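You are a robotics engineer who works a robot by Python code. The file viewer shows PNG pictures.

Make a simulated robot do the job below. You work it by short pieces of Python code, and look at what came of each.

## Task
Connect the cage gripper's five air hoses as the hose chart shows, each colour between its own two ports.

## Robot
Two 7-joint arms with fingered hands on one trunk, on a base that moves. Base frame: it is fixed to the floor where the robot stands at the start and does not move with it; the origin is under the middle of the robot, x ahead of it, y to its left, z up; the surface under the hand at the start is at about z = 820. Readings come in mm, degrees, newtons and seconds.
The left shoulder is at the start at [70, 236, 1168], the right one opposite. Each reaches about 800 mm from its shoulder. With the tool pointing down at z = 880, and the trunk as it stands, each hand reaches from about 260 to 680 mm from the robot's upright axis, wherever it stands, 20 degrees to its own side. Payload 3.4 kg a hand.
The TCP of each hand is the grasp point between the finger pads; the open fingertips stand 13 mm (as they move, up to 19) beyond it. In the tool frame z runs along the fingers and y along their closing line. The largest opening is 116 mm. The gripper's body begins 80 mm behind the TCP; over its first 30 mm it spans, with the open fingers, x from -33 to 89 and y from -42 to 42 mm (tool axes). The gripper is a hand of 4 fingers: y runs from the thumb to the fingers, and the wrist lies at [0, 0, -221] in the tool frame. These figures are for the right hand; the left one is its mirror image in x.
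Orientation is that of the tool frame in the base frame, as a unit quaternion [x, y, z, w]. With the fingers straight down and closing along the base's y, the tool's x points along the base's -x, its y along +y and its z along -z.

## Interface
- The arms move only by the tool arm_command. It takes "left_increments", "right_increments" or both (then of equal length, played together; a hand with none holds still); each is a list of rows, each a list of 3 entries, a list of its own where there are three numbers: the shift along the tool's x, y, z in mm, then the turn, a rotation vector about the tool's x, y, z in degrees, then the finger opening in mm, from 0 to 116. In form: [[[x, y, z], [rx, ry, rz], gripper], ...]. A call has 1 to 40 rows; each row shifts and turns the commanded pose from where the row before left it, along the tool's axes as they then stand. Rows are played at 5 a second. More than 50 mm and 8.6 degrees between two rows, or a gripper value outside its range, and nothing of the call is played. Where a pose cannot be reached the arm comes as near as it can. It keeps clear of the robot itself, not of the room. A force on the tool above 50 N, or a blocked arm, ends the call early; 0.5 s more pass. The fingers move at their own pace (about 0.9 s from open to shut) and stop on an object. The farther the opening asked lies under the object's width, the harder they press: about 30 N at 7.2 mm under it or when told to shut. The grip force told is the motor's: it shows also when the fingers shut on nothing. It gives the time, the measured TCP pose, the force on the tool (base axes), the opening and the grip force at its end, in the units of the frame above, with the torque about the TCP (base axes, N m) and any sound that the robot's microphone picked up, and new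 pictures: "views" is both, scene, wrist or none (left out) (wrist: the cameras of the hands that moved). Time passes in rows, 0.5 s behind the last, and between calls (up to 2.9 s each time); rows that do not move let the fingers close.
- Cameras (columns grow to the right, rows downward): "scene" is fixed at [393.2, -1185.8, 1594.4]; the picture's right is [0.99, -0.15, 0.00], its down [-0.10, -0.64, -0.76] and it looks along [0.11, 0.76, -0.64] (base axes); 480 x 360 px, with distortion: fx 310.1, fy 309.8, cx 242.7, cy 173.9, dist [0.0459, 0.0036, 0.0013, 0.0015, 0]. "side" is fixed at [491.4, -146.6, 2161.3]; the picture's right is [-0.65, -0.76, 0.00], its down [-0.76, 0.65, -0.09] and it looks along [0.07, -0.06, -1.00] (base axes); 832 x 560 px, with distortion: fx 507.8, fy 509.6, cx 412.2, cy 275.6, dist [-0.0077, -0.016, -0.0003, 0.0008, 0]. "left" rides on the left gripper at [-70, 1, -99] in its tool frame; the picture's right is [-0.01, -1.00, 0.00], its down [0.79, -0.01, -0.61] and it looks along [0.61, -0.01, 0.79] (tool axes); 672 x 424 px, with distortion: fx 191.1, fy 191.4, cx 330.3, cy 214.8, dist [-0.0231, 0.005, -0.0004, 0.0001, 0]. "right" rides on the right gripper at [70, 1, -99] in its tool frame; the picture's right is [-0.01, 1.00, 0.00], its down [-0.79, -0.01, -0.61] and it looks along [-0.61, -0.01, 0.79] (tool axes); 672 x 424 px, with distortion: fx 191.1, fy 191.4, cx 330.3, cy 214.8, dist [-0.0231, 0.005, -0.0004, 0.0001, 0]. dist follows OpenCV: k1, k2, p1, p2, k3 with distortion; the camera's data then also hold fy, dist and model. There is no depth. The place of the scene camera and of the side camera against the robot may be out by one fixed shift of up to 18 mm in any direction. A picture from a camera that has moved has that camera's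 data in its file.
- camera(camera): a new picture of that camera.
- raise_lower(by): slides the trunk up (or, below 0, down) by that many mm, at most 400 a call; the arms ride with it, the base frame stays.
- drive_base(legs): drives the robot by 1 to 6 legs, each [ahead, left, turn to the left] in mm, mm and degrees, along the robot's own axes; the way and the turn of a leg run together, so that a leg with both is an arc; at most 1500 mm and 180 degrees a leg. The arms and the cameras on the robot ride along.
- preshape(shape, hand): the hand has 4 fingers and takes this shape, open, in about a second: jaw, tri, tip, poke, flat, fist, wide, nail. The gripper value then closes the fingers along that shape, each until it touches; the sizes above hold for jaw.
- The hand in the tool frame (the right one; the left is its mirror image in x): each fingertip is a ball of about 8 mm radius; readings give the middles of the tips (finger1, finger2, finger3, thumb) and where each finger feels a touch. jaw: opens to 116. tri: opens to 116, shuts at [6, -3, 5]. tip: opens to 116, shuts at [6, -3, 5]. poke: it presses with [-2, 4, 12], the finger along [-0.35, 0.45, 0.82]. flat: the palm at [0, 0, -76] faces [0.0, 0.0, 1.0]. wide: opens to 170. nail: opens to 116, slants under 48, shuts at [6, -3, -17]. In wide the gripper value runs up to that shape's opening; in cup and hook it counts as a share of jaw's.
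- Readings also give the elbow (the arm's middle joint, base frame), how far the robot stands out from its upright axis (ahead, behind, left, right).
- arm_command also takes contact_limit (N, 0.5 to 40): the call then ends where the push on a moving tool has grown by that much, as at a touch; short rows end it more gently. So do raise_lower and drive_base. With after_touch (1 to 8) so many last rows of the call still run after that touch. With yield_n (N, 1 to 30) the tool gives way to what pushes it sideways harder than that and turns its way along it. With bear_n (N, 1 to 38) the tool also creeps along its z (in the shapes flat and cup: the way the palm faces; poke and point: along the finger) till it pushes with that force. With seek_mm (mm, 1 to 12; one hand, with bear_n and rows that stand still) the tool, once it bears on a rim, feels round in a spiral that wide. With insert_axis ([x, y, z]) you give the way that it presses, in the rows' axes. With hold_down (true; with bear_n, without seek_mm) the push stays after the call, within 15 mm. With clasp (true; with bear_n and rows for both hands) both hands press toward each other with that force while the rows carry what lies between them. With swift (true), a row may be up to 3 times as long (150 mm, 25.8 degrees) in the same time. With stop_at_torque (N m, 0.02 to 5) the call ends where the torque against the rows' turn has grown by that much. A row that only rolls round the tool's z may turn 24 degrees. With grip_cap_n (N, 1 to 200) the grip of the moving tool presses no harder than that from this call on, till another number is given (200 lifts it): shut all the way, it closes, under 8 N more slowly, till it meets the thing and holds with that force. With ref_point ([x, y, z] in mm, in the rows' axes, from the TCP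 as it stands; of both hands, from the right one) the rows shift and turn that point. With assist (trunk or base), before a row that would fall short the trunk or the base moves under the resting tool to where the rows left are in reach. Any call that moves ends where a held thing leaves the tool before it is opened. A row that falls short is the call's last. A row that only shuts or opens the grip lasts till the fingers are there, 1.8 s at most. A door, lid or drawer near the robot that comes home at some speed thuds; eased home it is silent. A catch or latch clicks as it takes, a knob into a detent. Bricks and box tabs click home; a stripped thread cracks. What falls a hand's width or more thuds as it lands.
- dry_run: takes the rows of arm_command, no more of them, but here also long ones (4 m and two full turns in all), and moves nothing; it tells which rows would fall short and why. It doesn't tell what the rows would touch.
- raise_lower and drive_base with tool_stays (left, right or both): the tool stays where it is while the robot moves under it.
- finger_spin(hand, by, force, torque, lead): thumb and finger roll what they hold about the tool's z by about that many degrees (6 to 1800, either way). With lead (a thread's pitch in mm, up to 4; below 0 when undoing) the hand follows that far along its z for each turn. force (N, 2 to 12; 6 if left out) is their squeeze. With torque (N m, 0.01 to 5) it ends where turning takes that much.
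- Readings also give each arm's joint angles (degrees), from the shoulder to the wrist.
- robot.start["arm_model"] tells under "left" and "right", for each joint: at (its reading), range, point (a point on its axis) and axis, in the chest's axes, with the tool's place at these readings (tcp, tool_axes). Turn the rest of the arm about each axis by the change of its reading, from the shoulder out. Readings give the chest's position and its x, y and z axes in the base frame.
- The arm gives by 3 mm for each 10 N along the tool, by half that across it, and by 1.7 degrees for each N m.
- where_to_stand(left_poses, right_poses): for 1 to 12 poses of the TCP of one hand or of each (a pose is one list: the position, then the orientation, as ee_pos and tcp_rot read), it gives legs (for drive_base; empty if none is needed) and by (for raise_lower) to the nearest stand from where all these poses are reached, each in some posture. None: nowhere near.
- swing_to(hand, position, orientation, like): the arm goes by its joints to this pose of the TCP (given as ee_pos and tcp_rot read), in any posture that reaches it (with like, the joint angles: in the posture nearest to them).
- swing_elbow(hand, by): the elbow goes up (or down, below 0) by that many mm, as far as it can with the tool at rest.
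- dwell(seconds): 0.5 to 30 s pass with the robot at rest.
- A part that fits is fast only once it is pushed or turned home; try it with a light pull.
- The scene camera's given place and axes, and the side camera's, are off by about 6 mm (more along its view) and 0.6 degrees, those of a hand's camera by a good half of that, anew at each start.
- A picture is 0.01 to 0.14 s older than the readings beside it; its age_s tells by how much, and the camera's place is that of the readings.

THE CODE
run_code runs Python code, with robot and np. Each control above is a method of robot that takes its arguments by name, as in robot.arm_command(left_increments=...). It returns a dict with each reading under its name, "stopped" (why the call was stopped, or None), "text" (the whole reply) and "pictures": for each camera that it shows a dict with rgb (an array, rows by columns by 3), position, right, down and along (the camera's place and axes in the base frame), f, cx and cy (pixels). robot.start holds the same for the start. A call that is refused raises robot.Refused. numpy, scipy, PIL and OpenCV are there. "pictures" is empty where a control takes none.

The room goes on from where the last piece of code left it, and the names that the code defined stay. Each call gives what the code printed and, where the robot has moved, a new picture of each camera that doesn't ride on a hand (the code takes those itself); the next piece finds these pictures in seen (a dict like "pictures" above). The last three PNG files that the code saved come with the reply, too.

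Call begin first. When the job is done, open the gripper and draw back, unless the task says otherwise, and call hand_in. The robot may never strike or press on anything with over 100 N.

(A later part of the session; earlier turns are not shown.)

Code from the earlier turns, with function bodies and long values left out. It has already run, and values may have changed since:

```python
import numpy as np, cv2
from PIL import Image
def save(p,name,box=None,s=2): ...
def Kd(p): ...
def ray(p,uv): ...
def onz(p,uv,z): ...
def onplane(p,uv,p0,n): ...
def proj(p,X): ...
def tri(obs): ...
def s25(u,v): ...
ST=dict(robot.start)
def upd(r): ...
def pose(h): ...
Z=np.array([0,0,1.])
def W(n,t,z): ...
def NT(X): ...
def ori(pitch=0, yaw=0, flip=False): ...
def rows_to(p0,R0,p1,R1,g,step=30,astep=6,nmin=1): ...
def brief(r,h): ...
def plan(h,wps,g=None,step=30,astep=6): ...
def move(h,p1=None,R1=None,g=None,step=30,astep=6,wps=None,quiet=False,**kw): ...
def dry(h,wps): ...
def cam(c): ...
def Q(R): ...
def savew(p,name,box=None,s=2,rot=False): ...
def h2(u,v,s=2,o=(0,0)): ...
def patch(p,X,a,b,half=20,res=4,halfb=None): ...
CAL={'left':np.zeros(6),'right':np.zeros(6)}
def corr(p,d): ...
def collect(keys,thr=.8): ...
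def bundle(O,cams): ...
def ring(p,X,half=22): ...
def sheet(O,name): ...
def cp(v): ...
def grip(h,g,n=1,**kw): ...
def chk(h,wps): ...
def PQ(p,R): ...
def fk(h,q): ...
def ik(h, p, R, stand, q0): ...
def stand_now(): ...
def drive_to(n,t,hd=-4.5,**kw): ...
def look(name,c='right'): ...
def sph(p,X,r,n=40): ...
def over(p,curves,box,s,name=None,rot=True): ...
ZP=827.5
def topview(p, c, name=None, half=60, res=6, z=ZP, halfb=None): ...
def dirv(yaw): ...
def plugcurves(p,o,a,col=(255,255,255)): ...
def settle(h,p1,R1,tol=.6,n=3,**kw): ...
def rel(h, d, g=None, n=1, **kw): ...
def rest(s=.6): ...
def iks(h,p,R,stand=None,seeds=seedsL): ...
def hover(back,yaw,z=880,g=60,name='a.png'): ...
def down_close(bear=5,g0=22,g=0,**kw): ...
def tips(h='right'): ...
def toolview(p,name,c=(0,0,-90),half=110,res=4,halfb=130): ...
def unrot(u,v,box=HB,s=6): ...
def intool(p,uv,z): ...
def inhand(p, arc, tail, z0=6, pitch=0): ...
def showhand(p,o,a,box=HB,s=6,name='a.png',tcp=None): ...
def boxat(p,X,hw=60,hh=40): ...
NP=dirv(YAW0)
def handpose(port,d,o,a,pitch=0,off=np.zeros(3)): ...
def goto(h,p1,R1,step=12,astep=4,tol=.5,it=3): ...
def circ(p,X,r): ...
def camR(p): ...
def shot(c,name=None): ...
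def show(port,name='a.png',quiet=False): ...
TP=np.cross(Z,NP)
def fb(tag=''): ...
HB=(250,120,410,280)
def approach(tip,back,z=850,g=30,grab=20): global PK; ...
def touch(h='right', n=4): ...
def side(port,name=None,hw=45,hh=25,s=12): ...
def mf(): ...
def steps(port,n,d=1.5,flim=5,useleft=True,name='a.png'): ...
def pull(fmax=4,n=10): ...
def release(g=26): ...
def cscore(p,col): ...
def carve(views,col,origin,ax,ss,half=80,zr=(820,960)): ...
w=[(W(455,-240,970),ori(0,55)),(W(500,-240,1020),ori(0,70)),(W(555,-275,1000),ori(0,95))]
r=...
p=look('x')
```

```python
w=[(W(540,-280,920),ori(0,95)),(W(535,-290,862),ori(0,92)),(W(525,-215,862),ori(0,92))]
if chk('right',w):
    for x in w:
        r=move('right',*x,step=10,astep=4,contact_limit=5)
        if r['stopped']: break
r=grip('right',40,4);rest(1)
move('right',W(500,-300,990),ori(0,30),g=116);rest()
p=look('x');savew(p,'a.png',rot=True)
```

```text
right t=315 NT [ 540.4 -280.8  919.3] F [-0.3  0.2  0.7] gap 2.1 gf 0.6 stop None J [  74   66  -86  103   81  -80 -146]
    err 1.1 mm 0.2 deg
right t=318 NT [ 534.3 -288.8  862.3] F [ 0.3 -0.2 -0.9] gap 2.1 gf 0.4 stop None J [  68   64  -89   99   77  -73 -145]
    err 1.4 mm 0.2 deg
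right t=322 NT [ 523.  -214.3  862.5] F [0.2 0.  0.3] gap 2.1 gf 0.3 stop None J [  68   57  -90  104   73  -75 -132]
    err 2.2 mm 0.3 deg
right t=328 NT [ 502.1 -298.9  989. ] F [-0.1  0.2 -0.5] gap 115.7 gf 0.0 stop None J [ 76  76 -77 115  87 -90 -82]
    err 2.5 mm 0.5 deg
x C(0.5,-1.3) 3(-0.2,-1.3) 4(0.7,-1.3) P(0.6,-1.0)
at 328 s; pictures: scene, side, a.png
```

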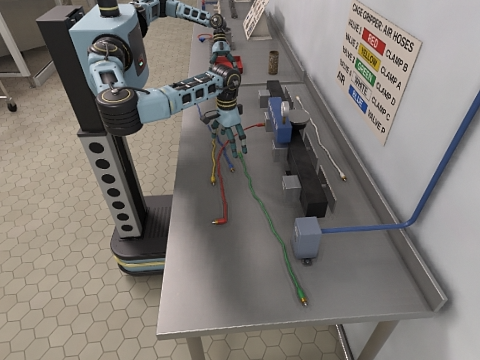

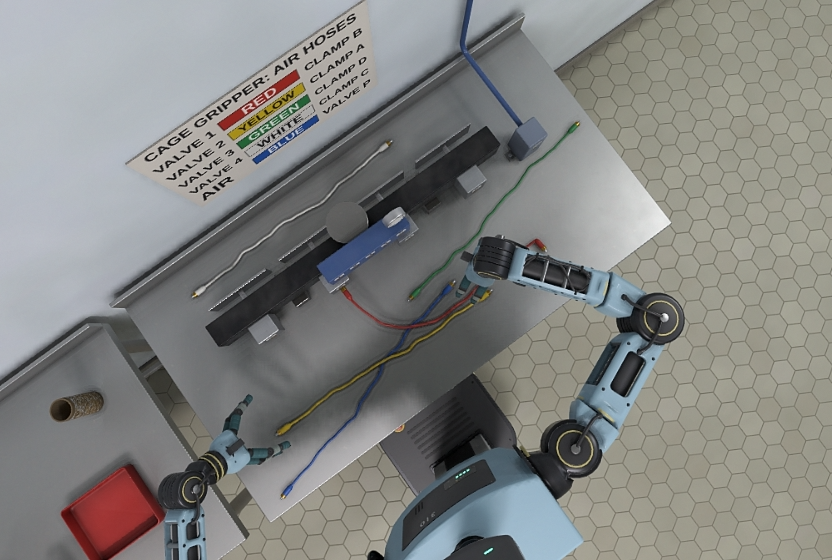

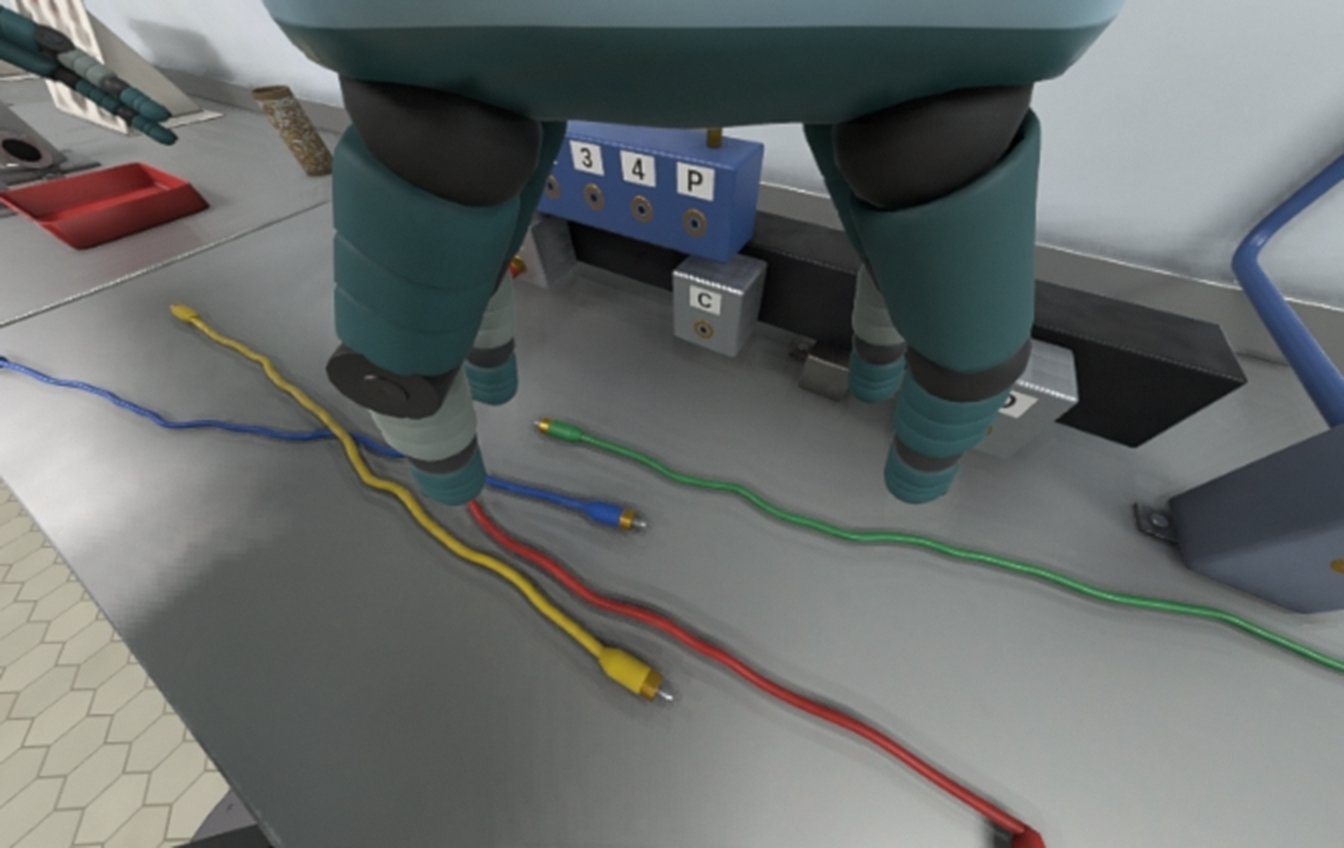

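```python
print(NT(onz(seen['scene'],(225,222),ZP)),NT(onz(seen['scene'],(214,223),ZP)))
w=[(W(480,-420,960),ori(0,-60)),(W(465,-495,900),ori(0,-165))]
if chk('right',w): move('right',wps=w,g=70)
rest();p=look('hv');topview(p,W(445,-500,0),'a.png',60,7);
```

```text
[ 477.8 -478.2  827.5] [ 442.3 -480.1  827.5]
right t=336 NT [ 463.7 -497.9  900.6] F [-1.   0.6 -0.4] gap 70.9 gf 0.1 stop None J [ 59  91 -77  93  90 -72  78]
    err 3.2 mm 0.3 deg
hv
at 336 s; pictures: scene, side, a.png
```

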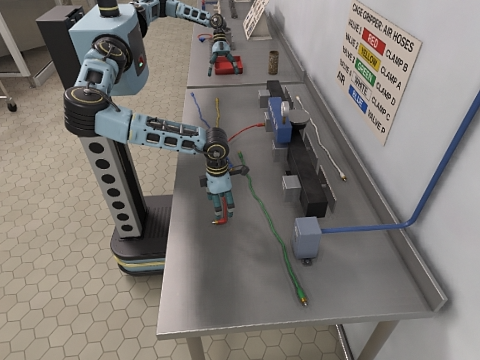

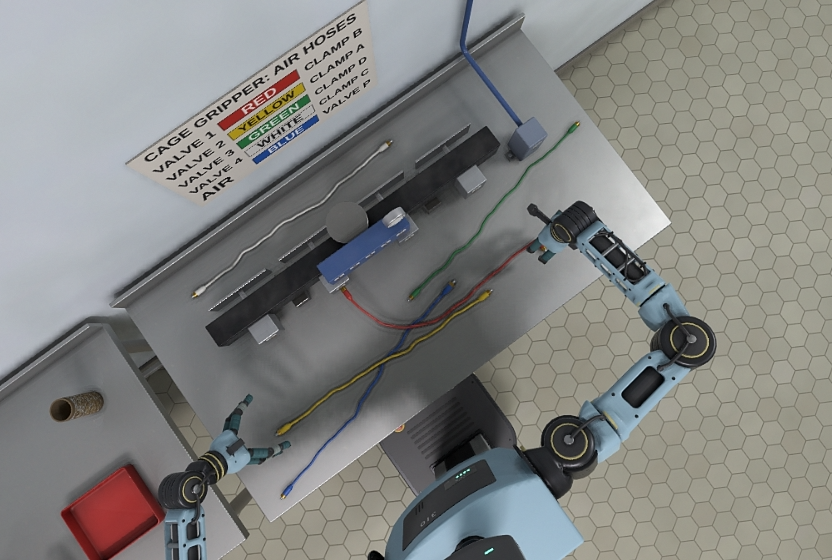

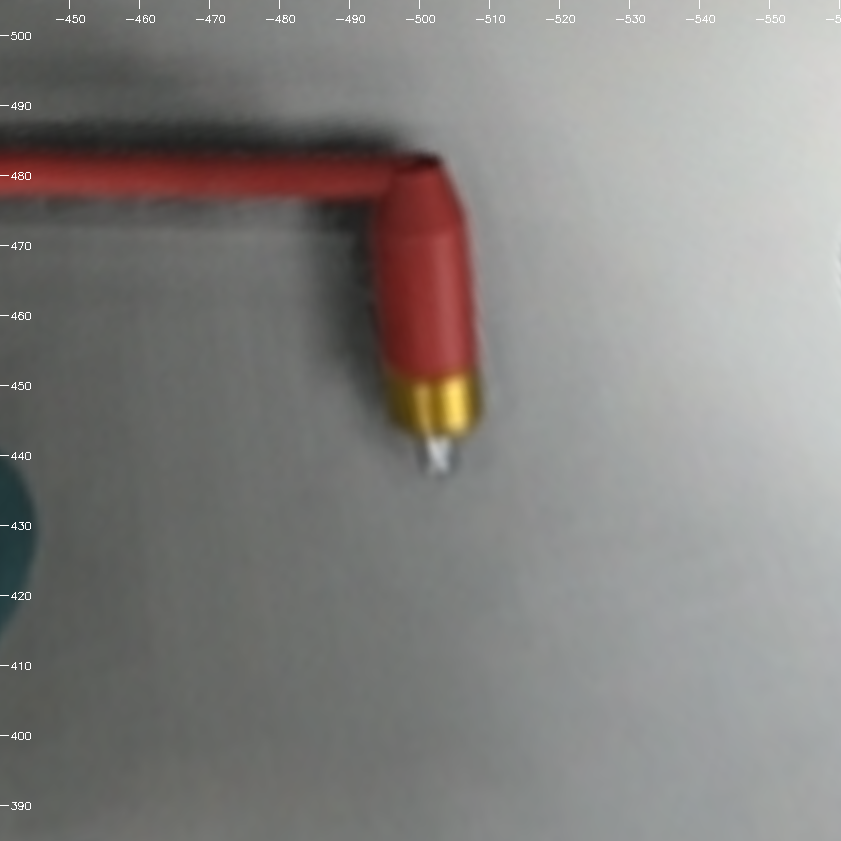

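```python
p=approach((437,-502.7),(481.5,-499.5),g=30,grab=17.5)
tp,tR=p['tcp'];print('offset',tR.T@(PK['tcp']-tp))
```

```text
yaw -175.9 len 44.6
g2 
offset [-1.5  0.1 22.6]
at 338 s; pictures: scene, side, a.png
```

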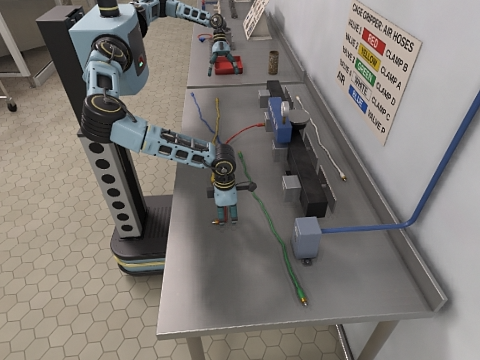

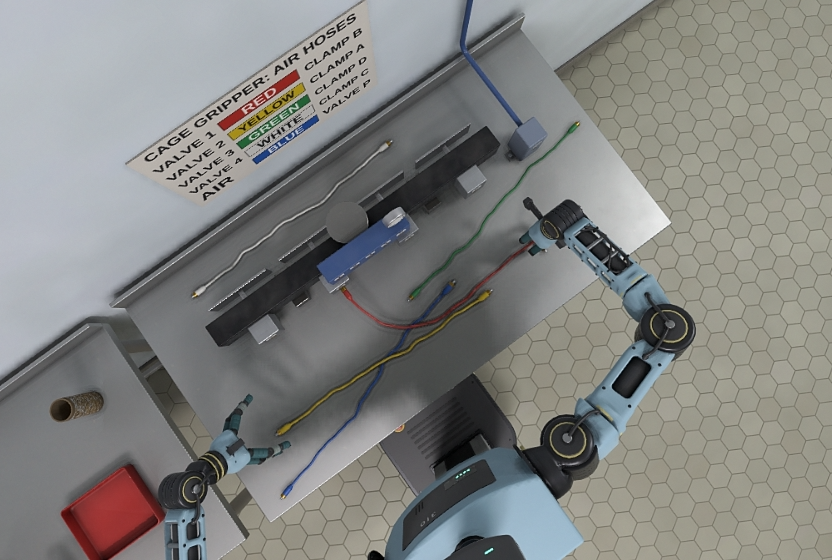

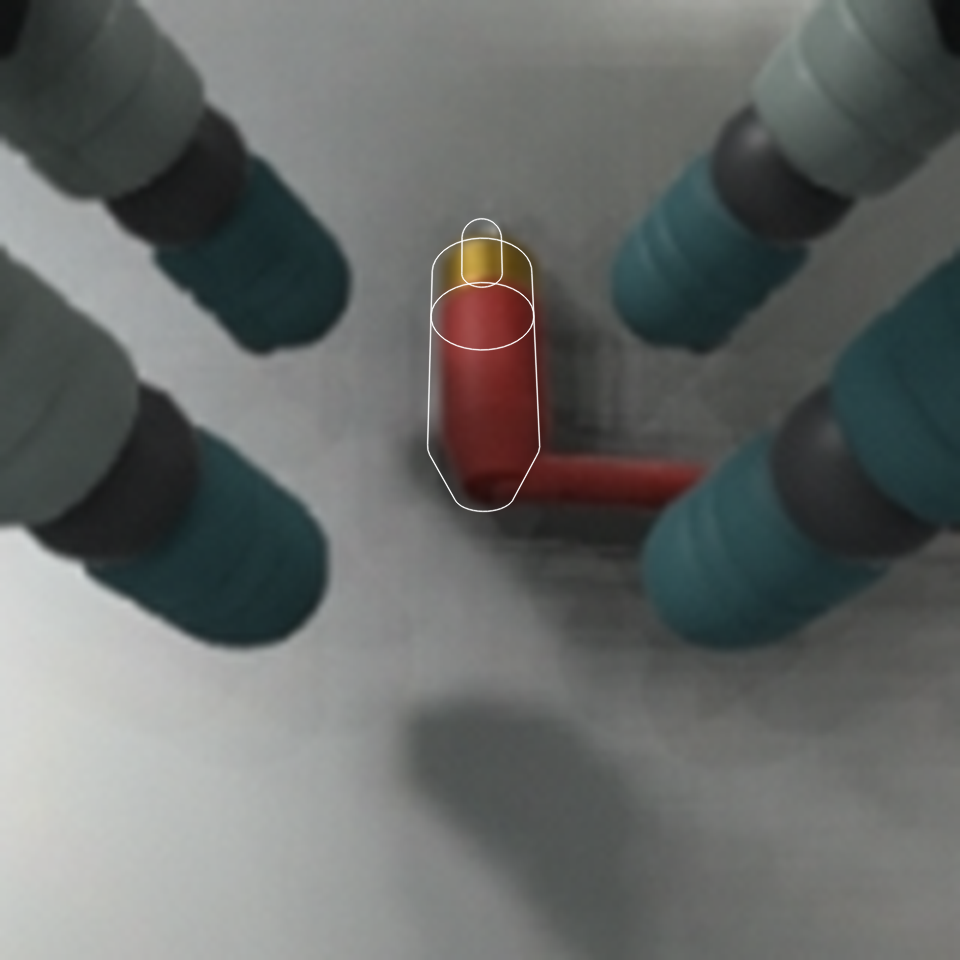

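```python
def grasp(right=0,fwd=0,h='right',g0=22,lift=25,dyaw=0):
    R=pose(h)[1];n_=dirv(PK['yaw']);l_=np.cross(Z,n_)
    rel(h,-l_*right+n_*fwd-Z*8,n=3);r=rel(h,-Z*7,n=3)
    r=grip(h,g0,8,bear_n=12);brief(r,h)
    if r[h+'_wrist_force'][2]<8: r=grip(h,g0,6,bear_n=12);brief(r,h)
    r=grip(h,0,8,bear_n=12,grip_cap_n=8);tips(h)
    r=grip(h,0,6,bear_n=12,grip_cap_n=18);brief(r,h);tips(h)
    p=shot(h,'g4');p=corr(p,CAL[h]);z0=p['tcp'][0][2]-827.4;print('z0 from camera',z0,'from reading',ST[h+'_ee_pos'][2]-827.4)
    over(p,[],HB,6,'a.png')
    rel(h,Z*lift,n=5);touch(h)
    p=look('g5',h);over(p,[],HB,6,'b.png');return p
p=grasp(1.3,1.0)
```

```text
right t=342 NT [ 482.4 -497.2  833.7] F [-0.7 -1.1 11.2] gap 21.6 gf 0.0 stop None J [ 53  82 -80  83  88 -63  87]
   > right_touch: [[17.0, 20.7, 13.9], [-19.8, 21.6, 13.6], [-20.0, -20.2, 13.7], [16.1, -20.0, 13.8]]
   tips [[19.6, 5.8, 4.0], [-19.1, 13.7, 4.7], [-18.1, -10.9, 5.0], [18.2, -5.5, 4.3]] touch ['right_touch: [-, [-17.7, 10.8, 10.2], [-17.4, -7.2, 7.0], -]']
right t=346 NT [ 481.9 -497.3  833. ] F [-1.  -2.6 13.1] gap 2.7 gf 18.1 stop None J [ 53  82 -80  82  88 -64  87]
   > right_touch: [-, [-18.4, 9.0, 7.4], [-18.7, -7.0, 5.9], -]
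   tips [[19.6, 5.8, 4.0], [-18.7, 11.8, 3.9], [-18.1, -10.9, 5.0], [18.9, -4.4, 3.2]] touch ['right_touch: [-, [-18.4, 9.0, 7.4], [-18.7, -7.0, 5.9], -]']
z0 from camera 5.558879812467239 from reading 5.600000000000023
  touch [[nan, nan, nan], [-19.0, 7.8, 4.9], [-18.7, -6.0, 5.3], [nan, nan, nan]] tips [[19.6, 5.8, 4.0], [-18.7, 11.8, 3.9], [-18.1, -10.9, 5.0], [18.9, -4.4, 3.2]] gap 2.2 18.3
g5
at 349 s; pictures: scene, side, a.png, b.png
```

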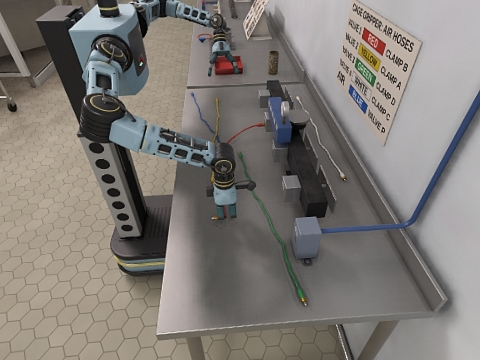

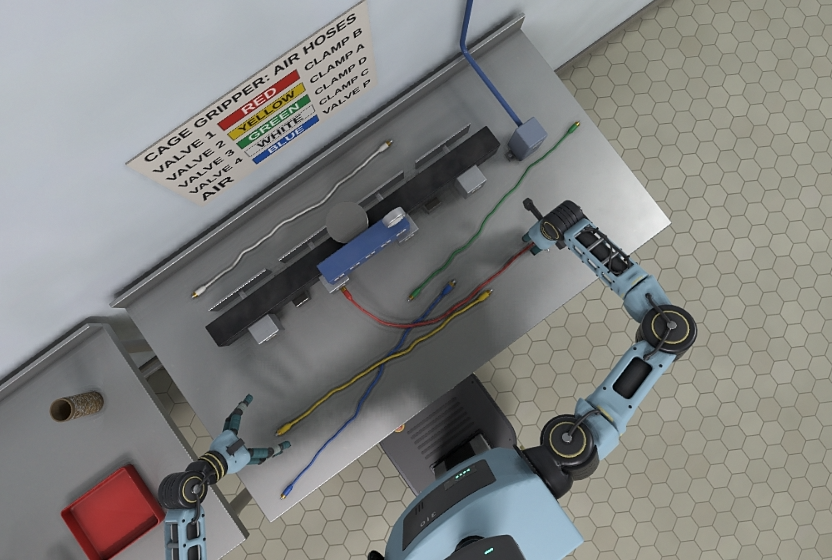

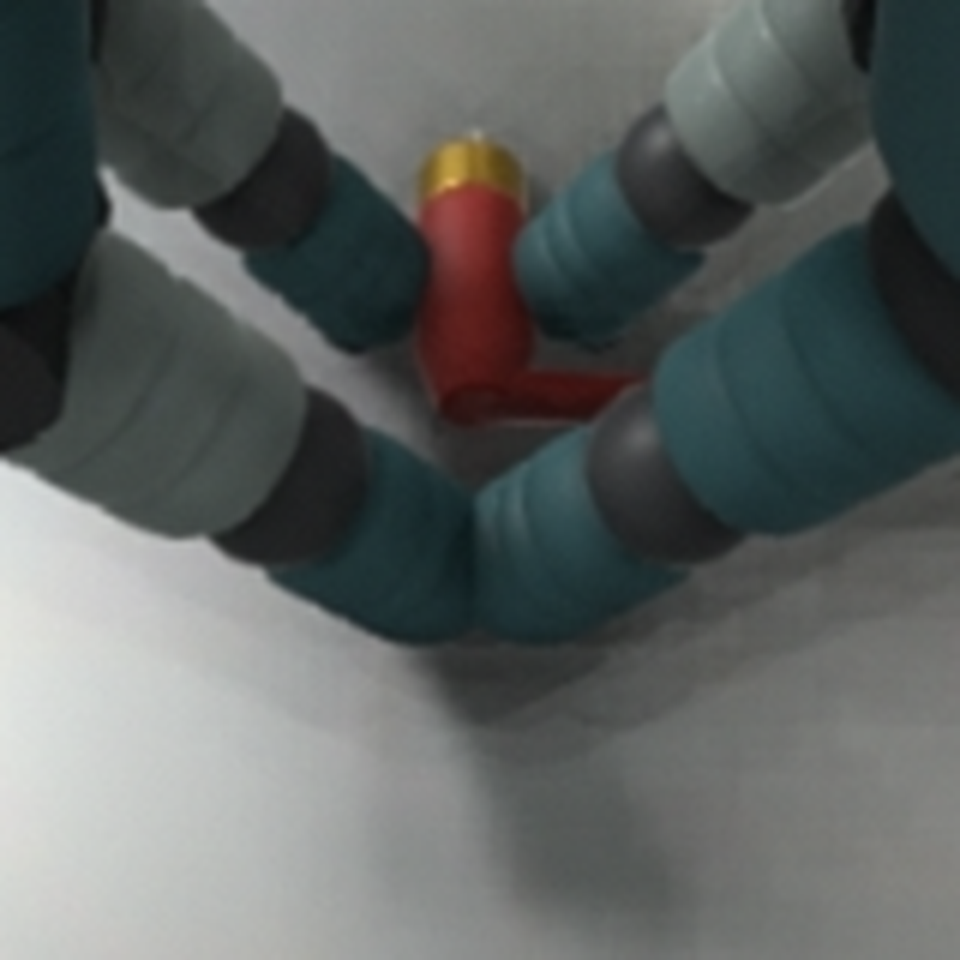

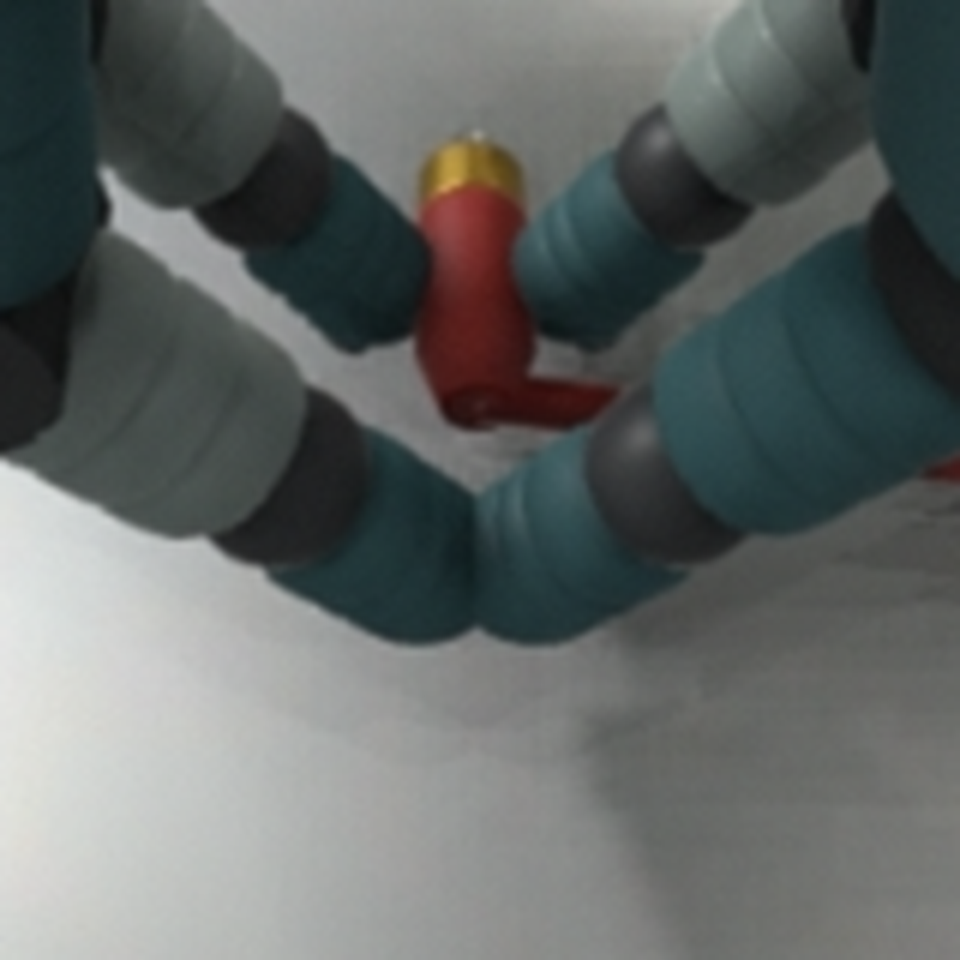

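```python
w=[(W(500,-460,920),ori(0,-120)),(W(545,-370,960),ori(0,-60)),(W(570,-250,970),ori(0,-20))]
if chk('right',w): move('right',wps=w,step=12,astep=5,contact_limit=5)
p=look('x');savew(p,'a.png',rot=True);over(p,[],HB,6,'b.png');
```

```text
right t=362 NT [ 572.2 -248.7  969. ] F [ 0.5 -0.3  0.2] gap 2.2 gf 18.0 stop None J [ 72  57 -73  98  80 -94 -30]
   > right_touch: [-, [-19.1, 6.8, 4.9], [-18.1, -6.4, 5.0], -]
    err 2.7 mm 0.7 deg
x 1(-1.2,1.7) 2(-0.7,1.5) 3(-0.4,1.2)
at 362 s; pictures: scene, side, a.png, b.png
```

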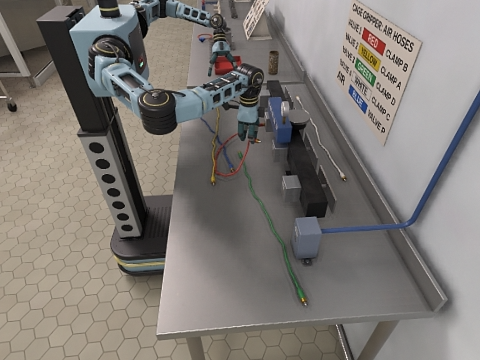

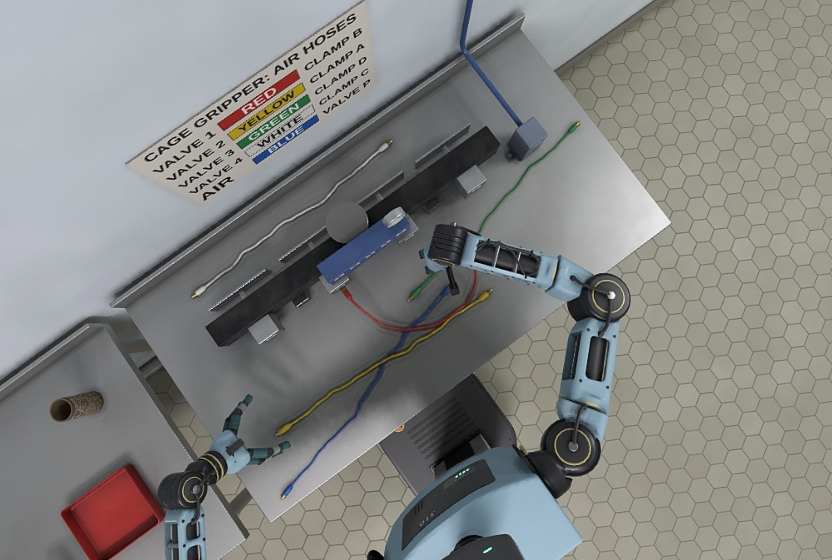

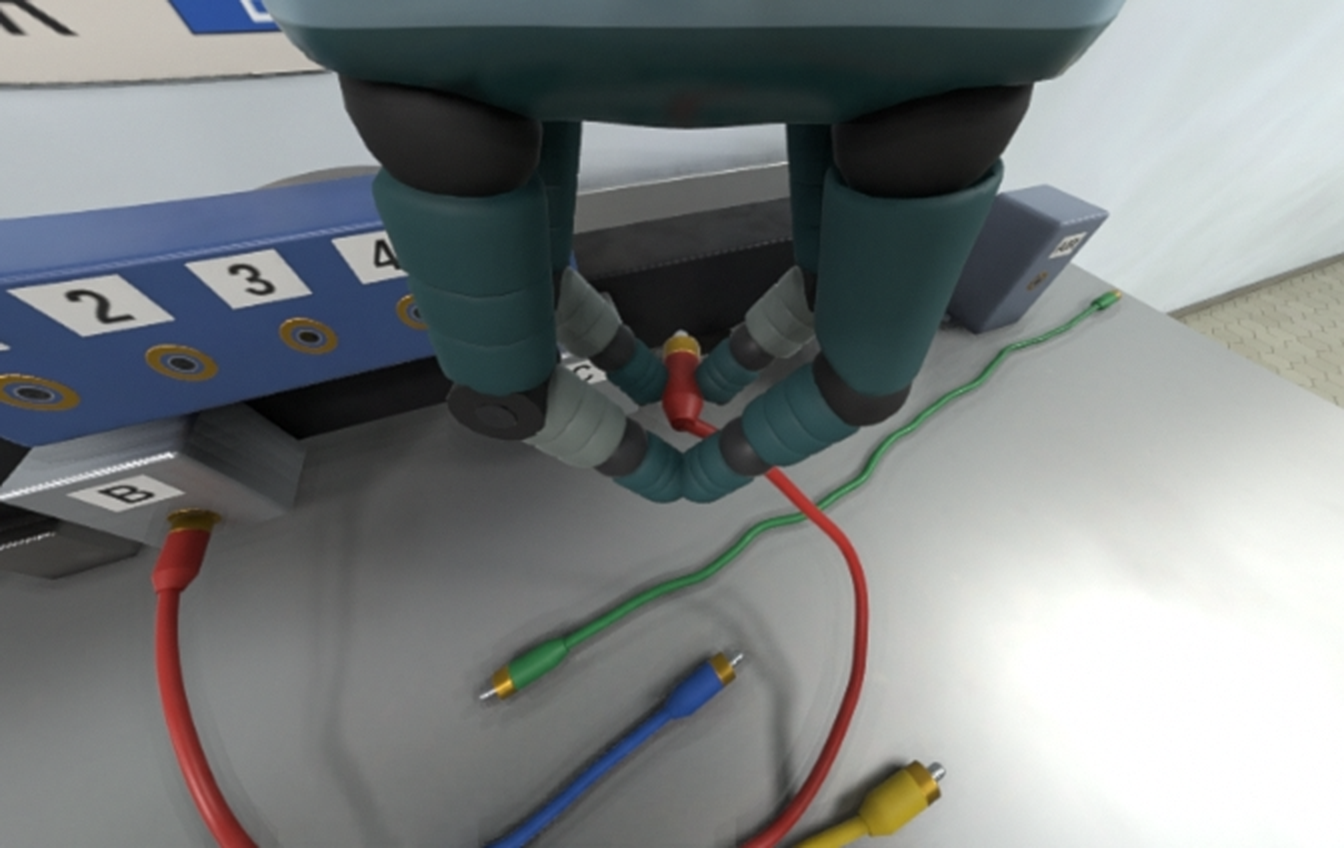

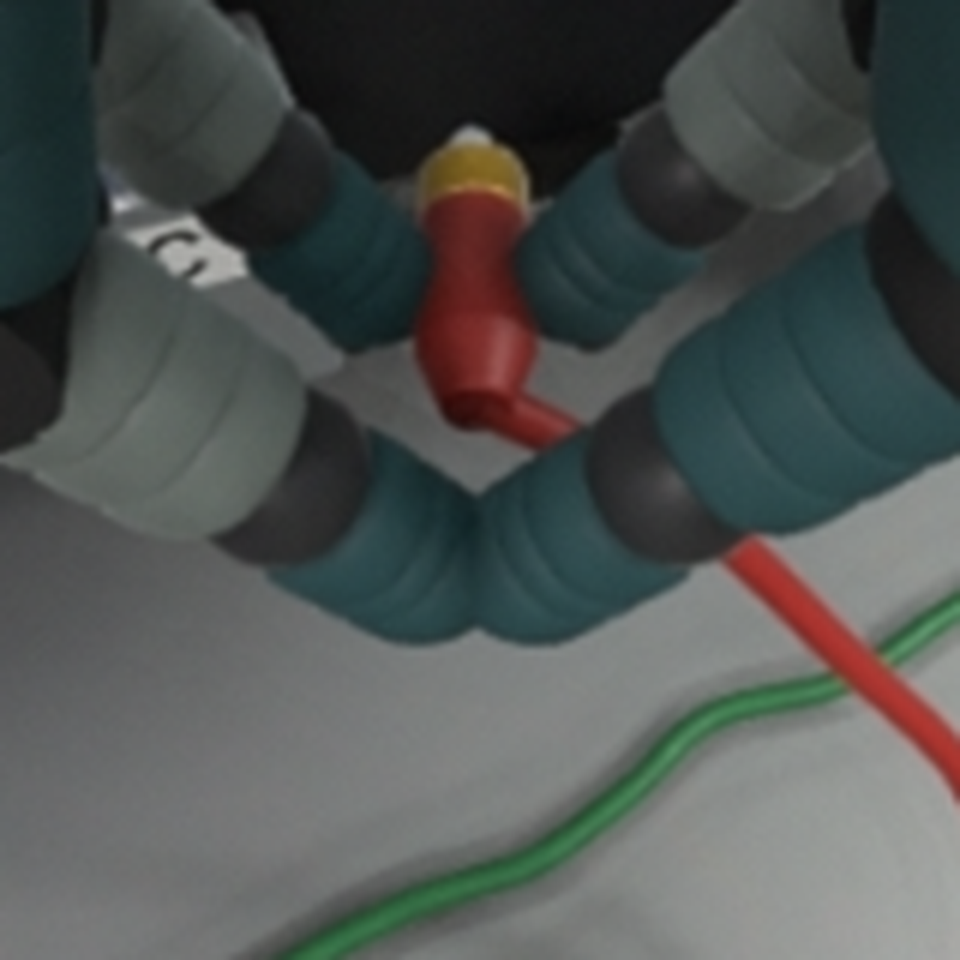

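```python
o,a=inhand(p,(473,141),(475,408),z0=5.6)
CURP='1'
w=[(W(580,-120,965),ori(0,-5)),handpose('1',50,o,a,0)]
if chk('right',w): move('right',wps=w,step=12,astep=5,contact_limit=5)
move('left',W(575,95,965),ori(45,-75,True),quiet=True);rest()
p=look('g6');over(p,plugcurves(p,p['tcp'][0]+p['tcp'][1]@o,p['tcp'][1]@a),HB,6,'b.png');savew(p,'c.png',rot=True)
e=show('1',None)
side('1','a.png',70,30,9);
```

```text
front [-37.6   1.1   5.6] tail [-2.4  1.1  5.6] len 35.3 yaw 0.0
right t=372 NT [586.4 -33.2 961.6] F [-0.   0.1  0.3] gap 2.8 gf 18.3 stop None J [ 75  22 -77  85  75 -95 -31]
   > right_touch: [-, [-18.9, 6.8, 4.7], [-19.0, -5.6, 5.0], -]
    err 0.4 mm 0.4 deg
g6 C(1.0,1.9) A(-2.6,3.0) 1(-0.1,1.8) 2(0.5,1.6) P(1.0,1.4)
cur C(1.0,1.8) A(-2.6,3.1) 1(-0.1,1.8) 2(0.5,1.6) P(1.0,1.4)
pin tip - ring [-40.7   0.8  -0.9] score 0.95 yaw 0.9 pitch 0.3
at 375 s; pictures: scene, side, b.png, c.png, a.png
```

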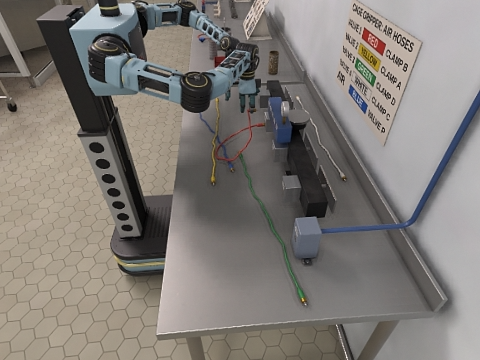

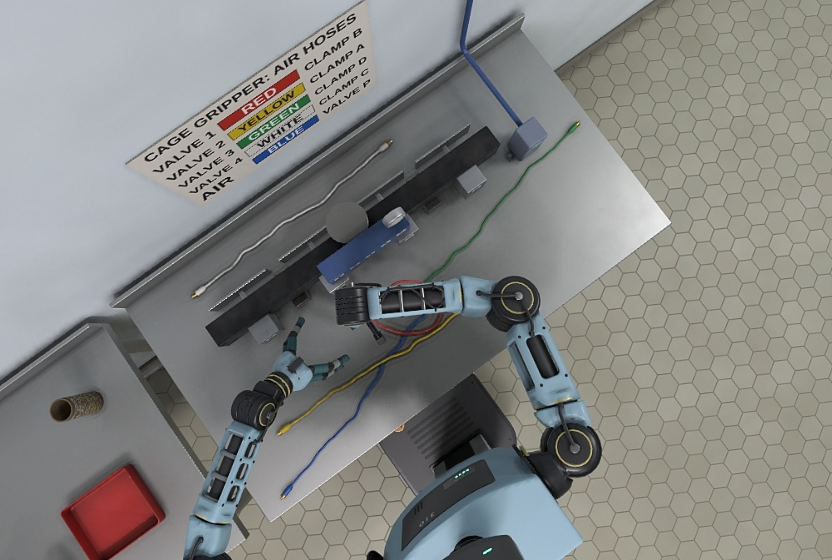

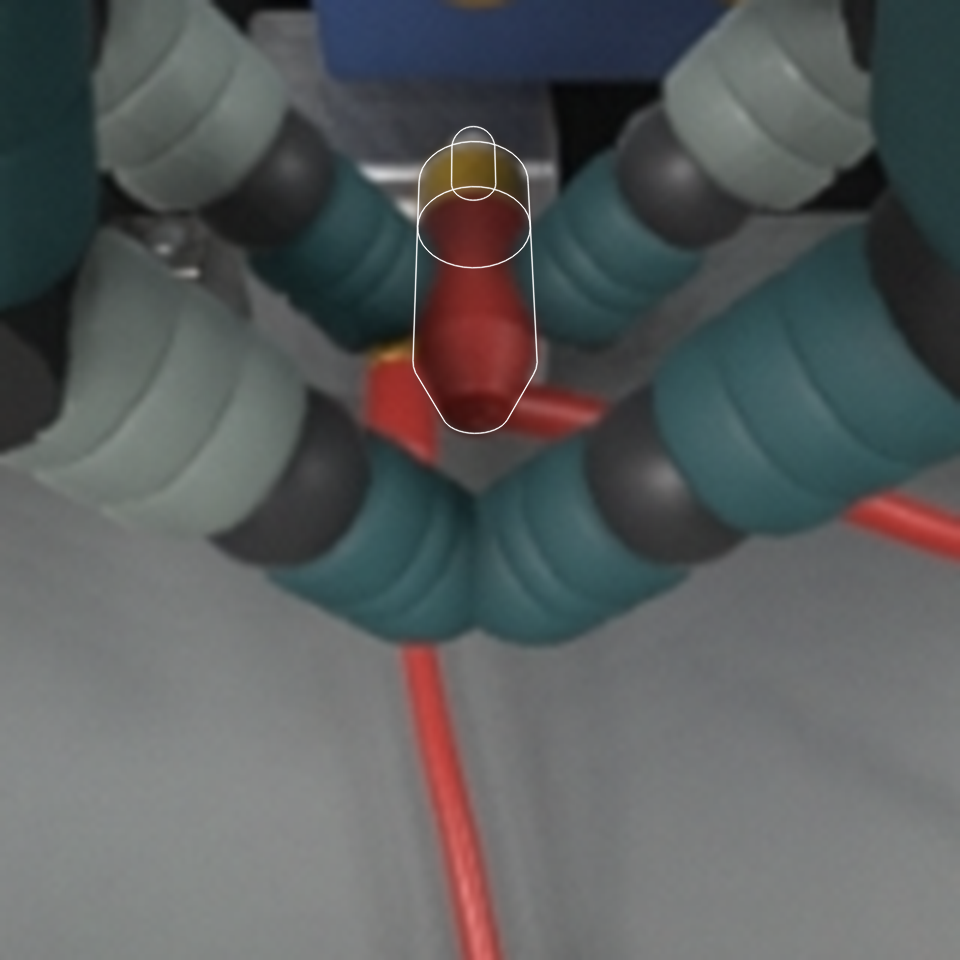

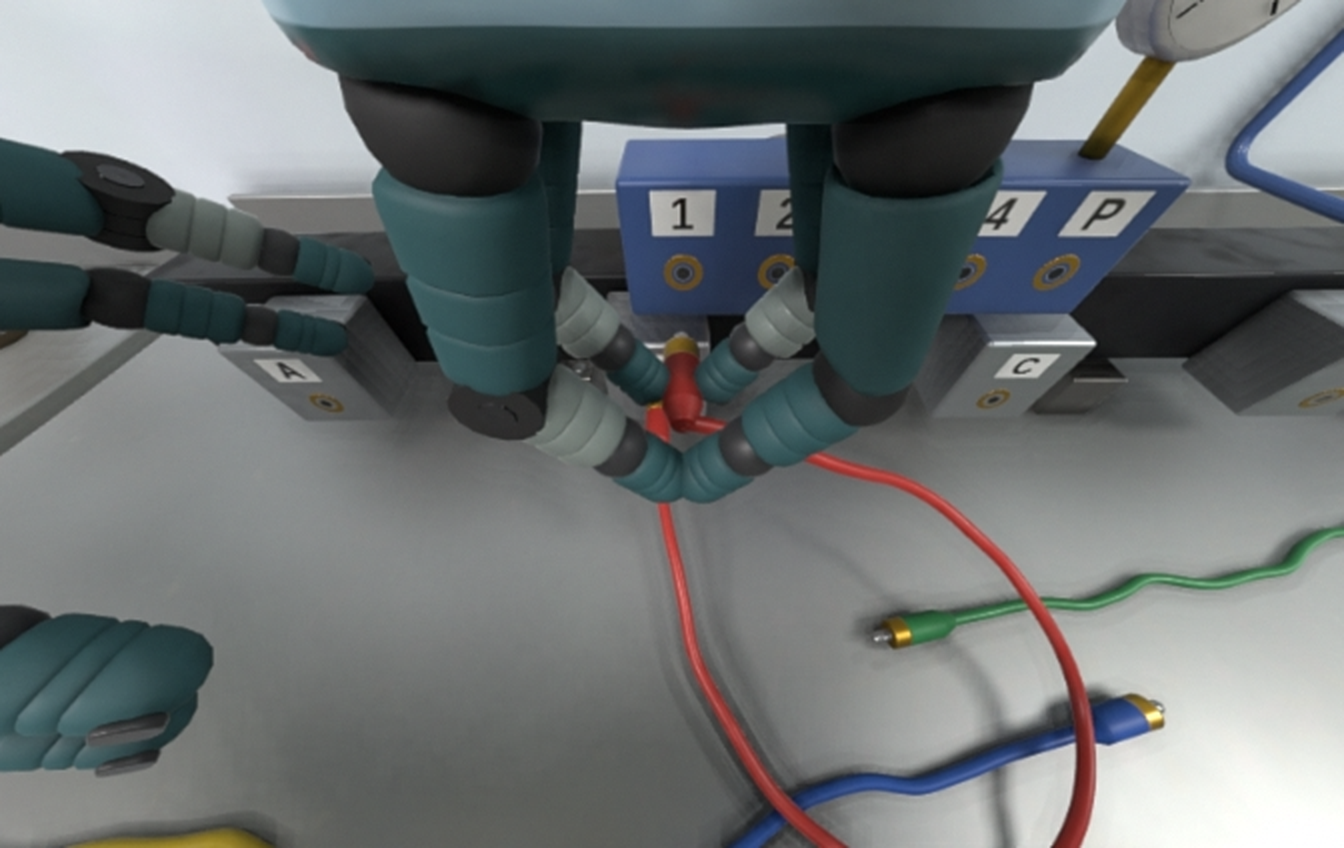

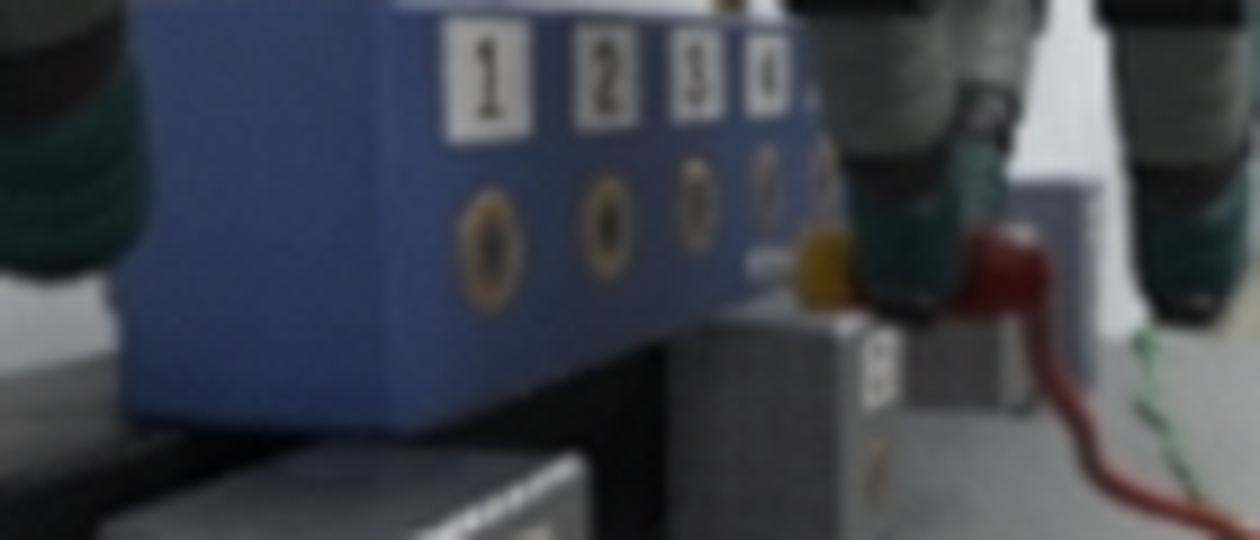

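```python
def closein(port,useleft=True):
    e=show(port,None)
    rel('right',NP*(-22-e[0])-TP*e[1]-Z*e[2],n=4,contact_limit=4);rest();e1=show(port,None)
    rel('right',NP*8,n=2,contact_limit=4);rest();e2=show(port,None)
    e=(e1+[8,0,0]+e2)/2
    rel('right',NP*(-4-e[0])-TP*e[1]-Z*e[2],n=4,contact_limit=4);rest();print('F',mf())
    if useleft: side(port,'b.png')
    return show(port,'a.png')
e=closein('1')
```

```text
cur C(1.1,1.9) A(-2.6,3.0) 1(-0.1,1.8) 2(0.5,1.6) P(1.0,1.4)
pin tip - ring [-40.7   0.8  -0.9] score 0.95 yaw 0.9 pitch 0.3
cur C(1.5,0.9) A(-2.0,1.7) 1(0.3,0.7) 4(1.2,0.1) P(1.5,0.4)
pin tip - ring [-21.8  -0.1   0. ] score 0.97 yaw 0.9 pitch 0.3
cur C(-0.4,1.0) A(-0.3,1.7) 1(0.0,1.6) 4(-0.3,0.8) P(-0.3,1.1)
pin tip - ring [-15.   -0.6   1.3] score 0.95 yaw 0.9 pitch 0.3
F [ 0.2 -0.1 -0.1]
cur C(-1.9,-1.3) A(-1.4,0.1) 1(-0.3,-0.1) 4(-1.0,-0.8) P(-1.2,-0.5)
pin tip - ring [-4.9  0.1  0.2] score 0.75 yaw 0.8 pitch 0.1
at 381 s; pictures: scene, side, b.png, a.png
```

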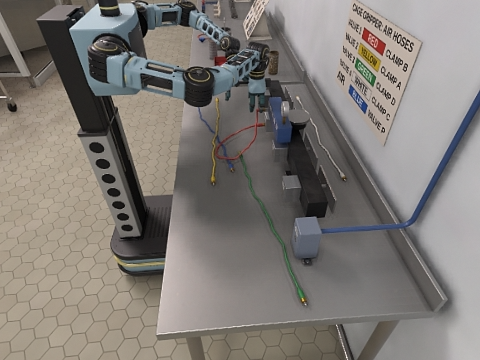

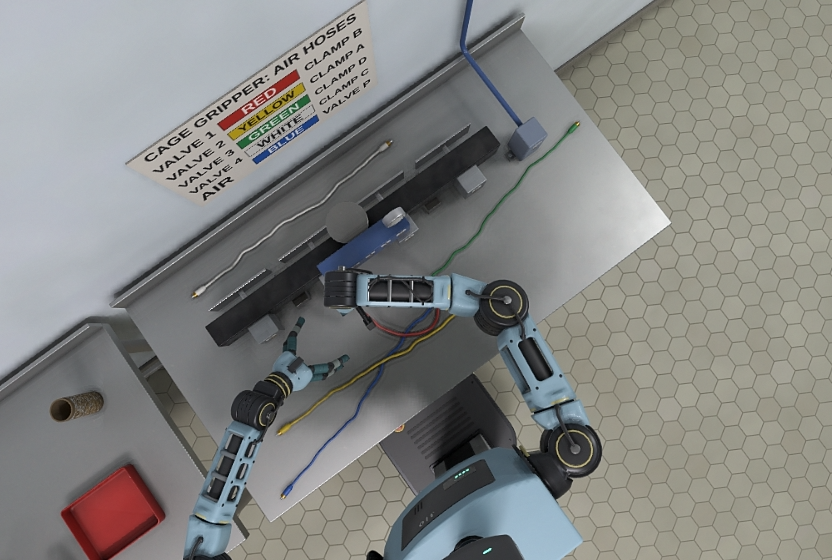

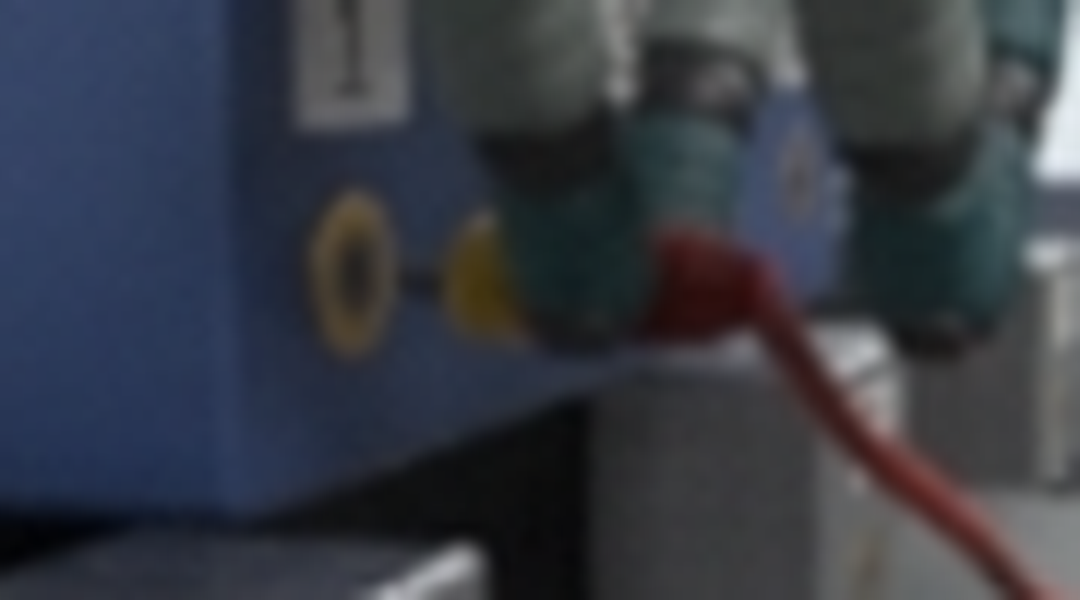

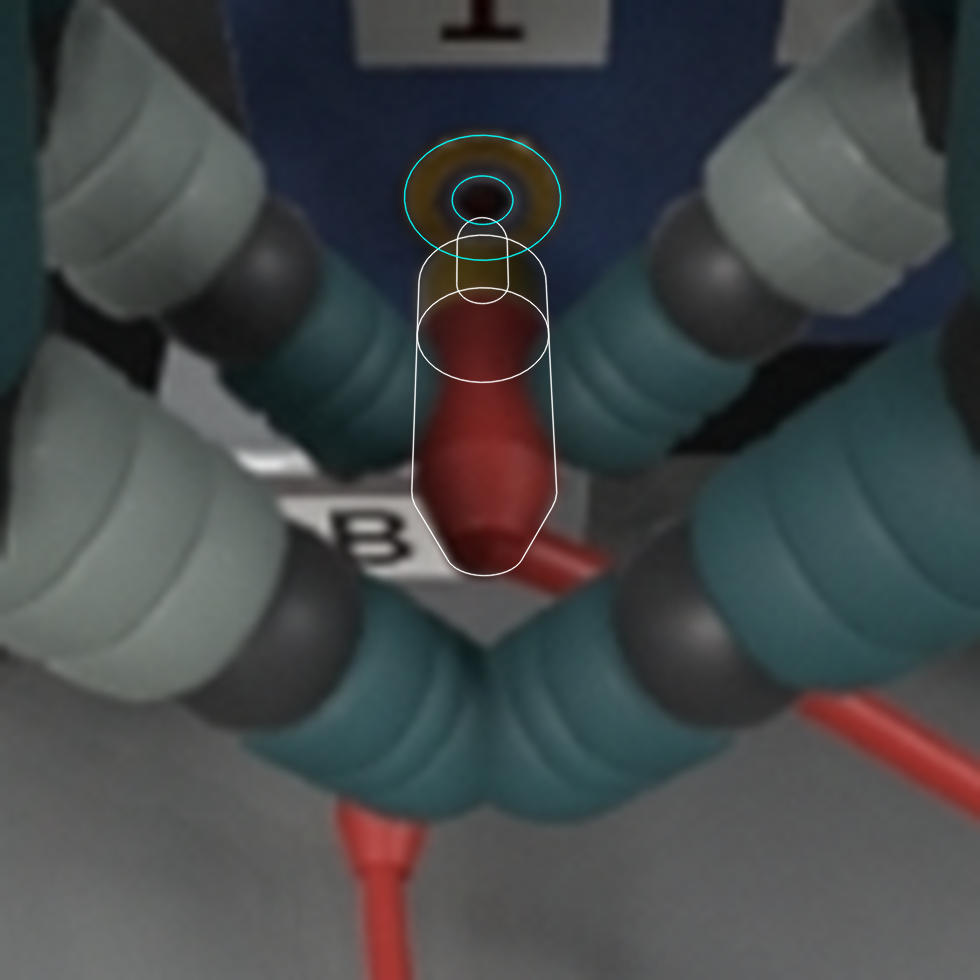

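```python
def push(port,d0,useleft=True,h='right',name='a.png',maxn=22):
    # d0: present depth of the pin tip (below 0: before the face)
    ims=[];snap=False;d=d0;ref=shot(h)['rgb'][205:240,320:342].astype(float)
    for i in range(maxn):
        s=2.0 if d<-2.5 else 1.3
        r=rel(h,NP*s,n=1);d+=s;t=r['text'];r=rest(.5);t+=r['text'];F=NT(r.get(h+'_mean force',r[h+'_wrist_force']))
        heard=[l for l in t.split('\n') if l.startswith('heard')];snap|=any('snap' in l for l in heard)
        p=shot(h);cur=p['rgb'][205:240,320:342].astype(float);cc=np.corrcoef((cur/cur.sum(2,keepdims=True).clip(1)).ravel(),(ref/ref.sum(2,keepdims=True).clip(1)).ravel())[0,1]
        print('%.1f'%d,F,'Tq',np.round(NT(r[h+'_torque']),2).tolist(),'same %.2f'%cc,heard)
        if i%2==1 or snap: ims.append(over(p,[],(290,185,370,265),4))
        if snap and F[0]<-13: break
        if not snap and (-F[0]>max(2.5,min(13.5,1.3*d+4)) or np.hypot(F[1],F[2])>4.5 or cc<.8): print('STOP');break
    ims.append(over(p,[],(290,185,370,265),4));ims=ims[-8:];ims+=[ims[0]*0]*(-len(ims)%4)
    im=np.vstack([np.hstack(ims[i:i+4]) for i in range(0,len(ims),4)])
    Image.fromarray((255*(im/255.)**.7).astype(np.uint8)).save(name);tips(h)
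    return snap,d,F
rel('right',Z*.5)
snap,d,F=push('1',-4.5)
side('1','b.png');
```

```text
-2.5 [-0.1 -0.2 -0.3] Tq [0.0, 0.0, 0.01] same 1.00 []
-1.2 [ 0.3 -0.4  0. ] Tq [-0.01, -0.03, 0.02] same 1.00 []
0.1 [ 0.1 -0.1  0.1] Tq [0.0, 0.0, 0.01] same 1.00 []
1.4 [-0.3 -0.2 -0.4] Tq [0.02, 0.01, 0.02] same 1.00 []
2.7 [-1.4 -0.6 -0.4] Tq [0.02, 0.0, -0.01] same 1.00 []
4.0 [-2.5 -0.6  0.3] Tq [0.0, -0.05, -0.05] same 1.00 []
5.3 [-3.4 -0.8  0.1] Tq [0.04, 0.03, -0.01] same 1.00 []
6.6 [-4.9 -0.5 -0.1] Tq [-0.0, 0.05, 0.0] same 0.99 []
7.9 [-5.9 -0.7  0. ] Tq [-0.01, 0.06, -0.07] same 0.99 []
9.2 [-7.8 -0.4  0.4] Tq [-0.01, 0.07, 0.0] same 0.99 []
10.5 [-10.7  -0.6   0.9] Tq [0.02, 0.04, 0.0] same 0.98 []
11.8 [-12.1  -0.4   0.3] Tq [-0.01, 0.01, -0.02] same 0.97 []
13.1 [-8.3 -0.2  0.4] Tq [0.02, 0.06, 0.02] same 0.97 ['heard: snaptime: 395.1']
14.4 [-9.5  0.2  0.1] Tq [-0.01, 0.04, -0.01] same 0.97 []
15.7 [-12.   -0.3   0.2] Tq [0.0, 0.08, 0.01] same 0.96 []
17.0 [-13.2  -0.3   1.5] Tq [0.04, 0.05, 0.01] same 0.91 []
   tips [[19.6, 5.8, 4.0], [-19.4, 10.9, 4.1], [-18.1, -10.9, 5.0], [18.9, -4.4, 3.2]] touch ['right_touch: [-, [-19.0, 5.4, 6.2], [-18.7, -5.5, 6.1], -]']
at 398 s; pictures: scene, side, a.png, b.png
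```

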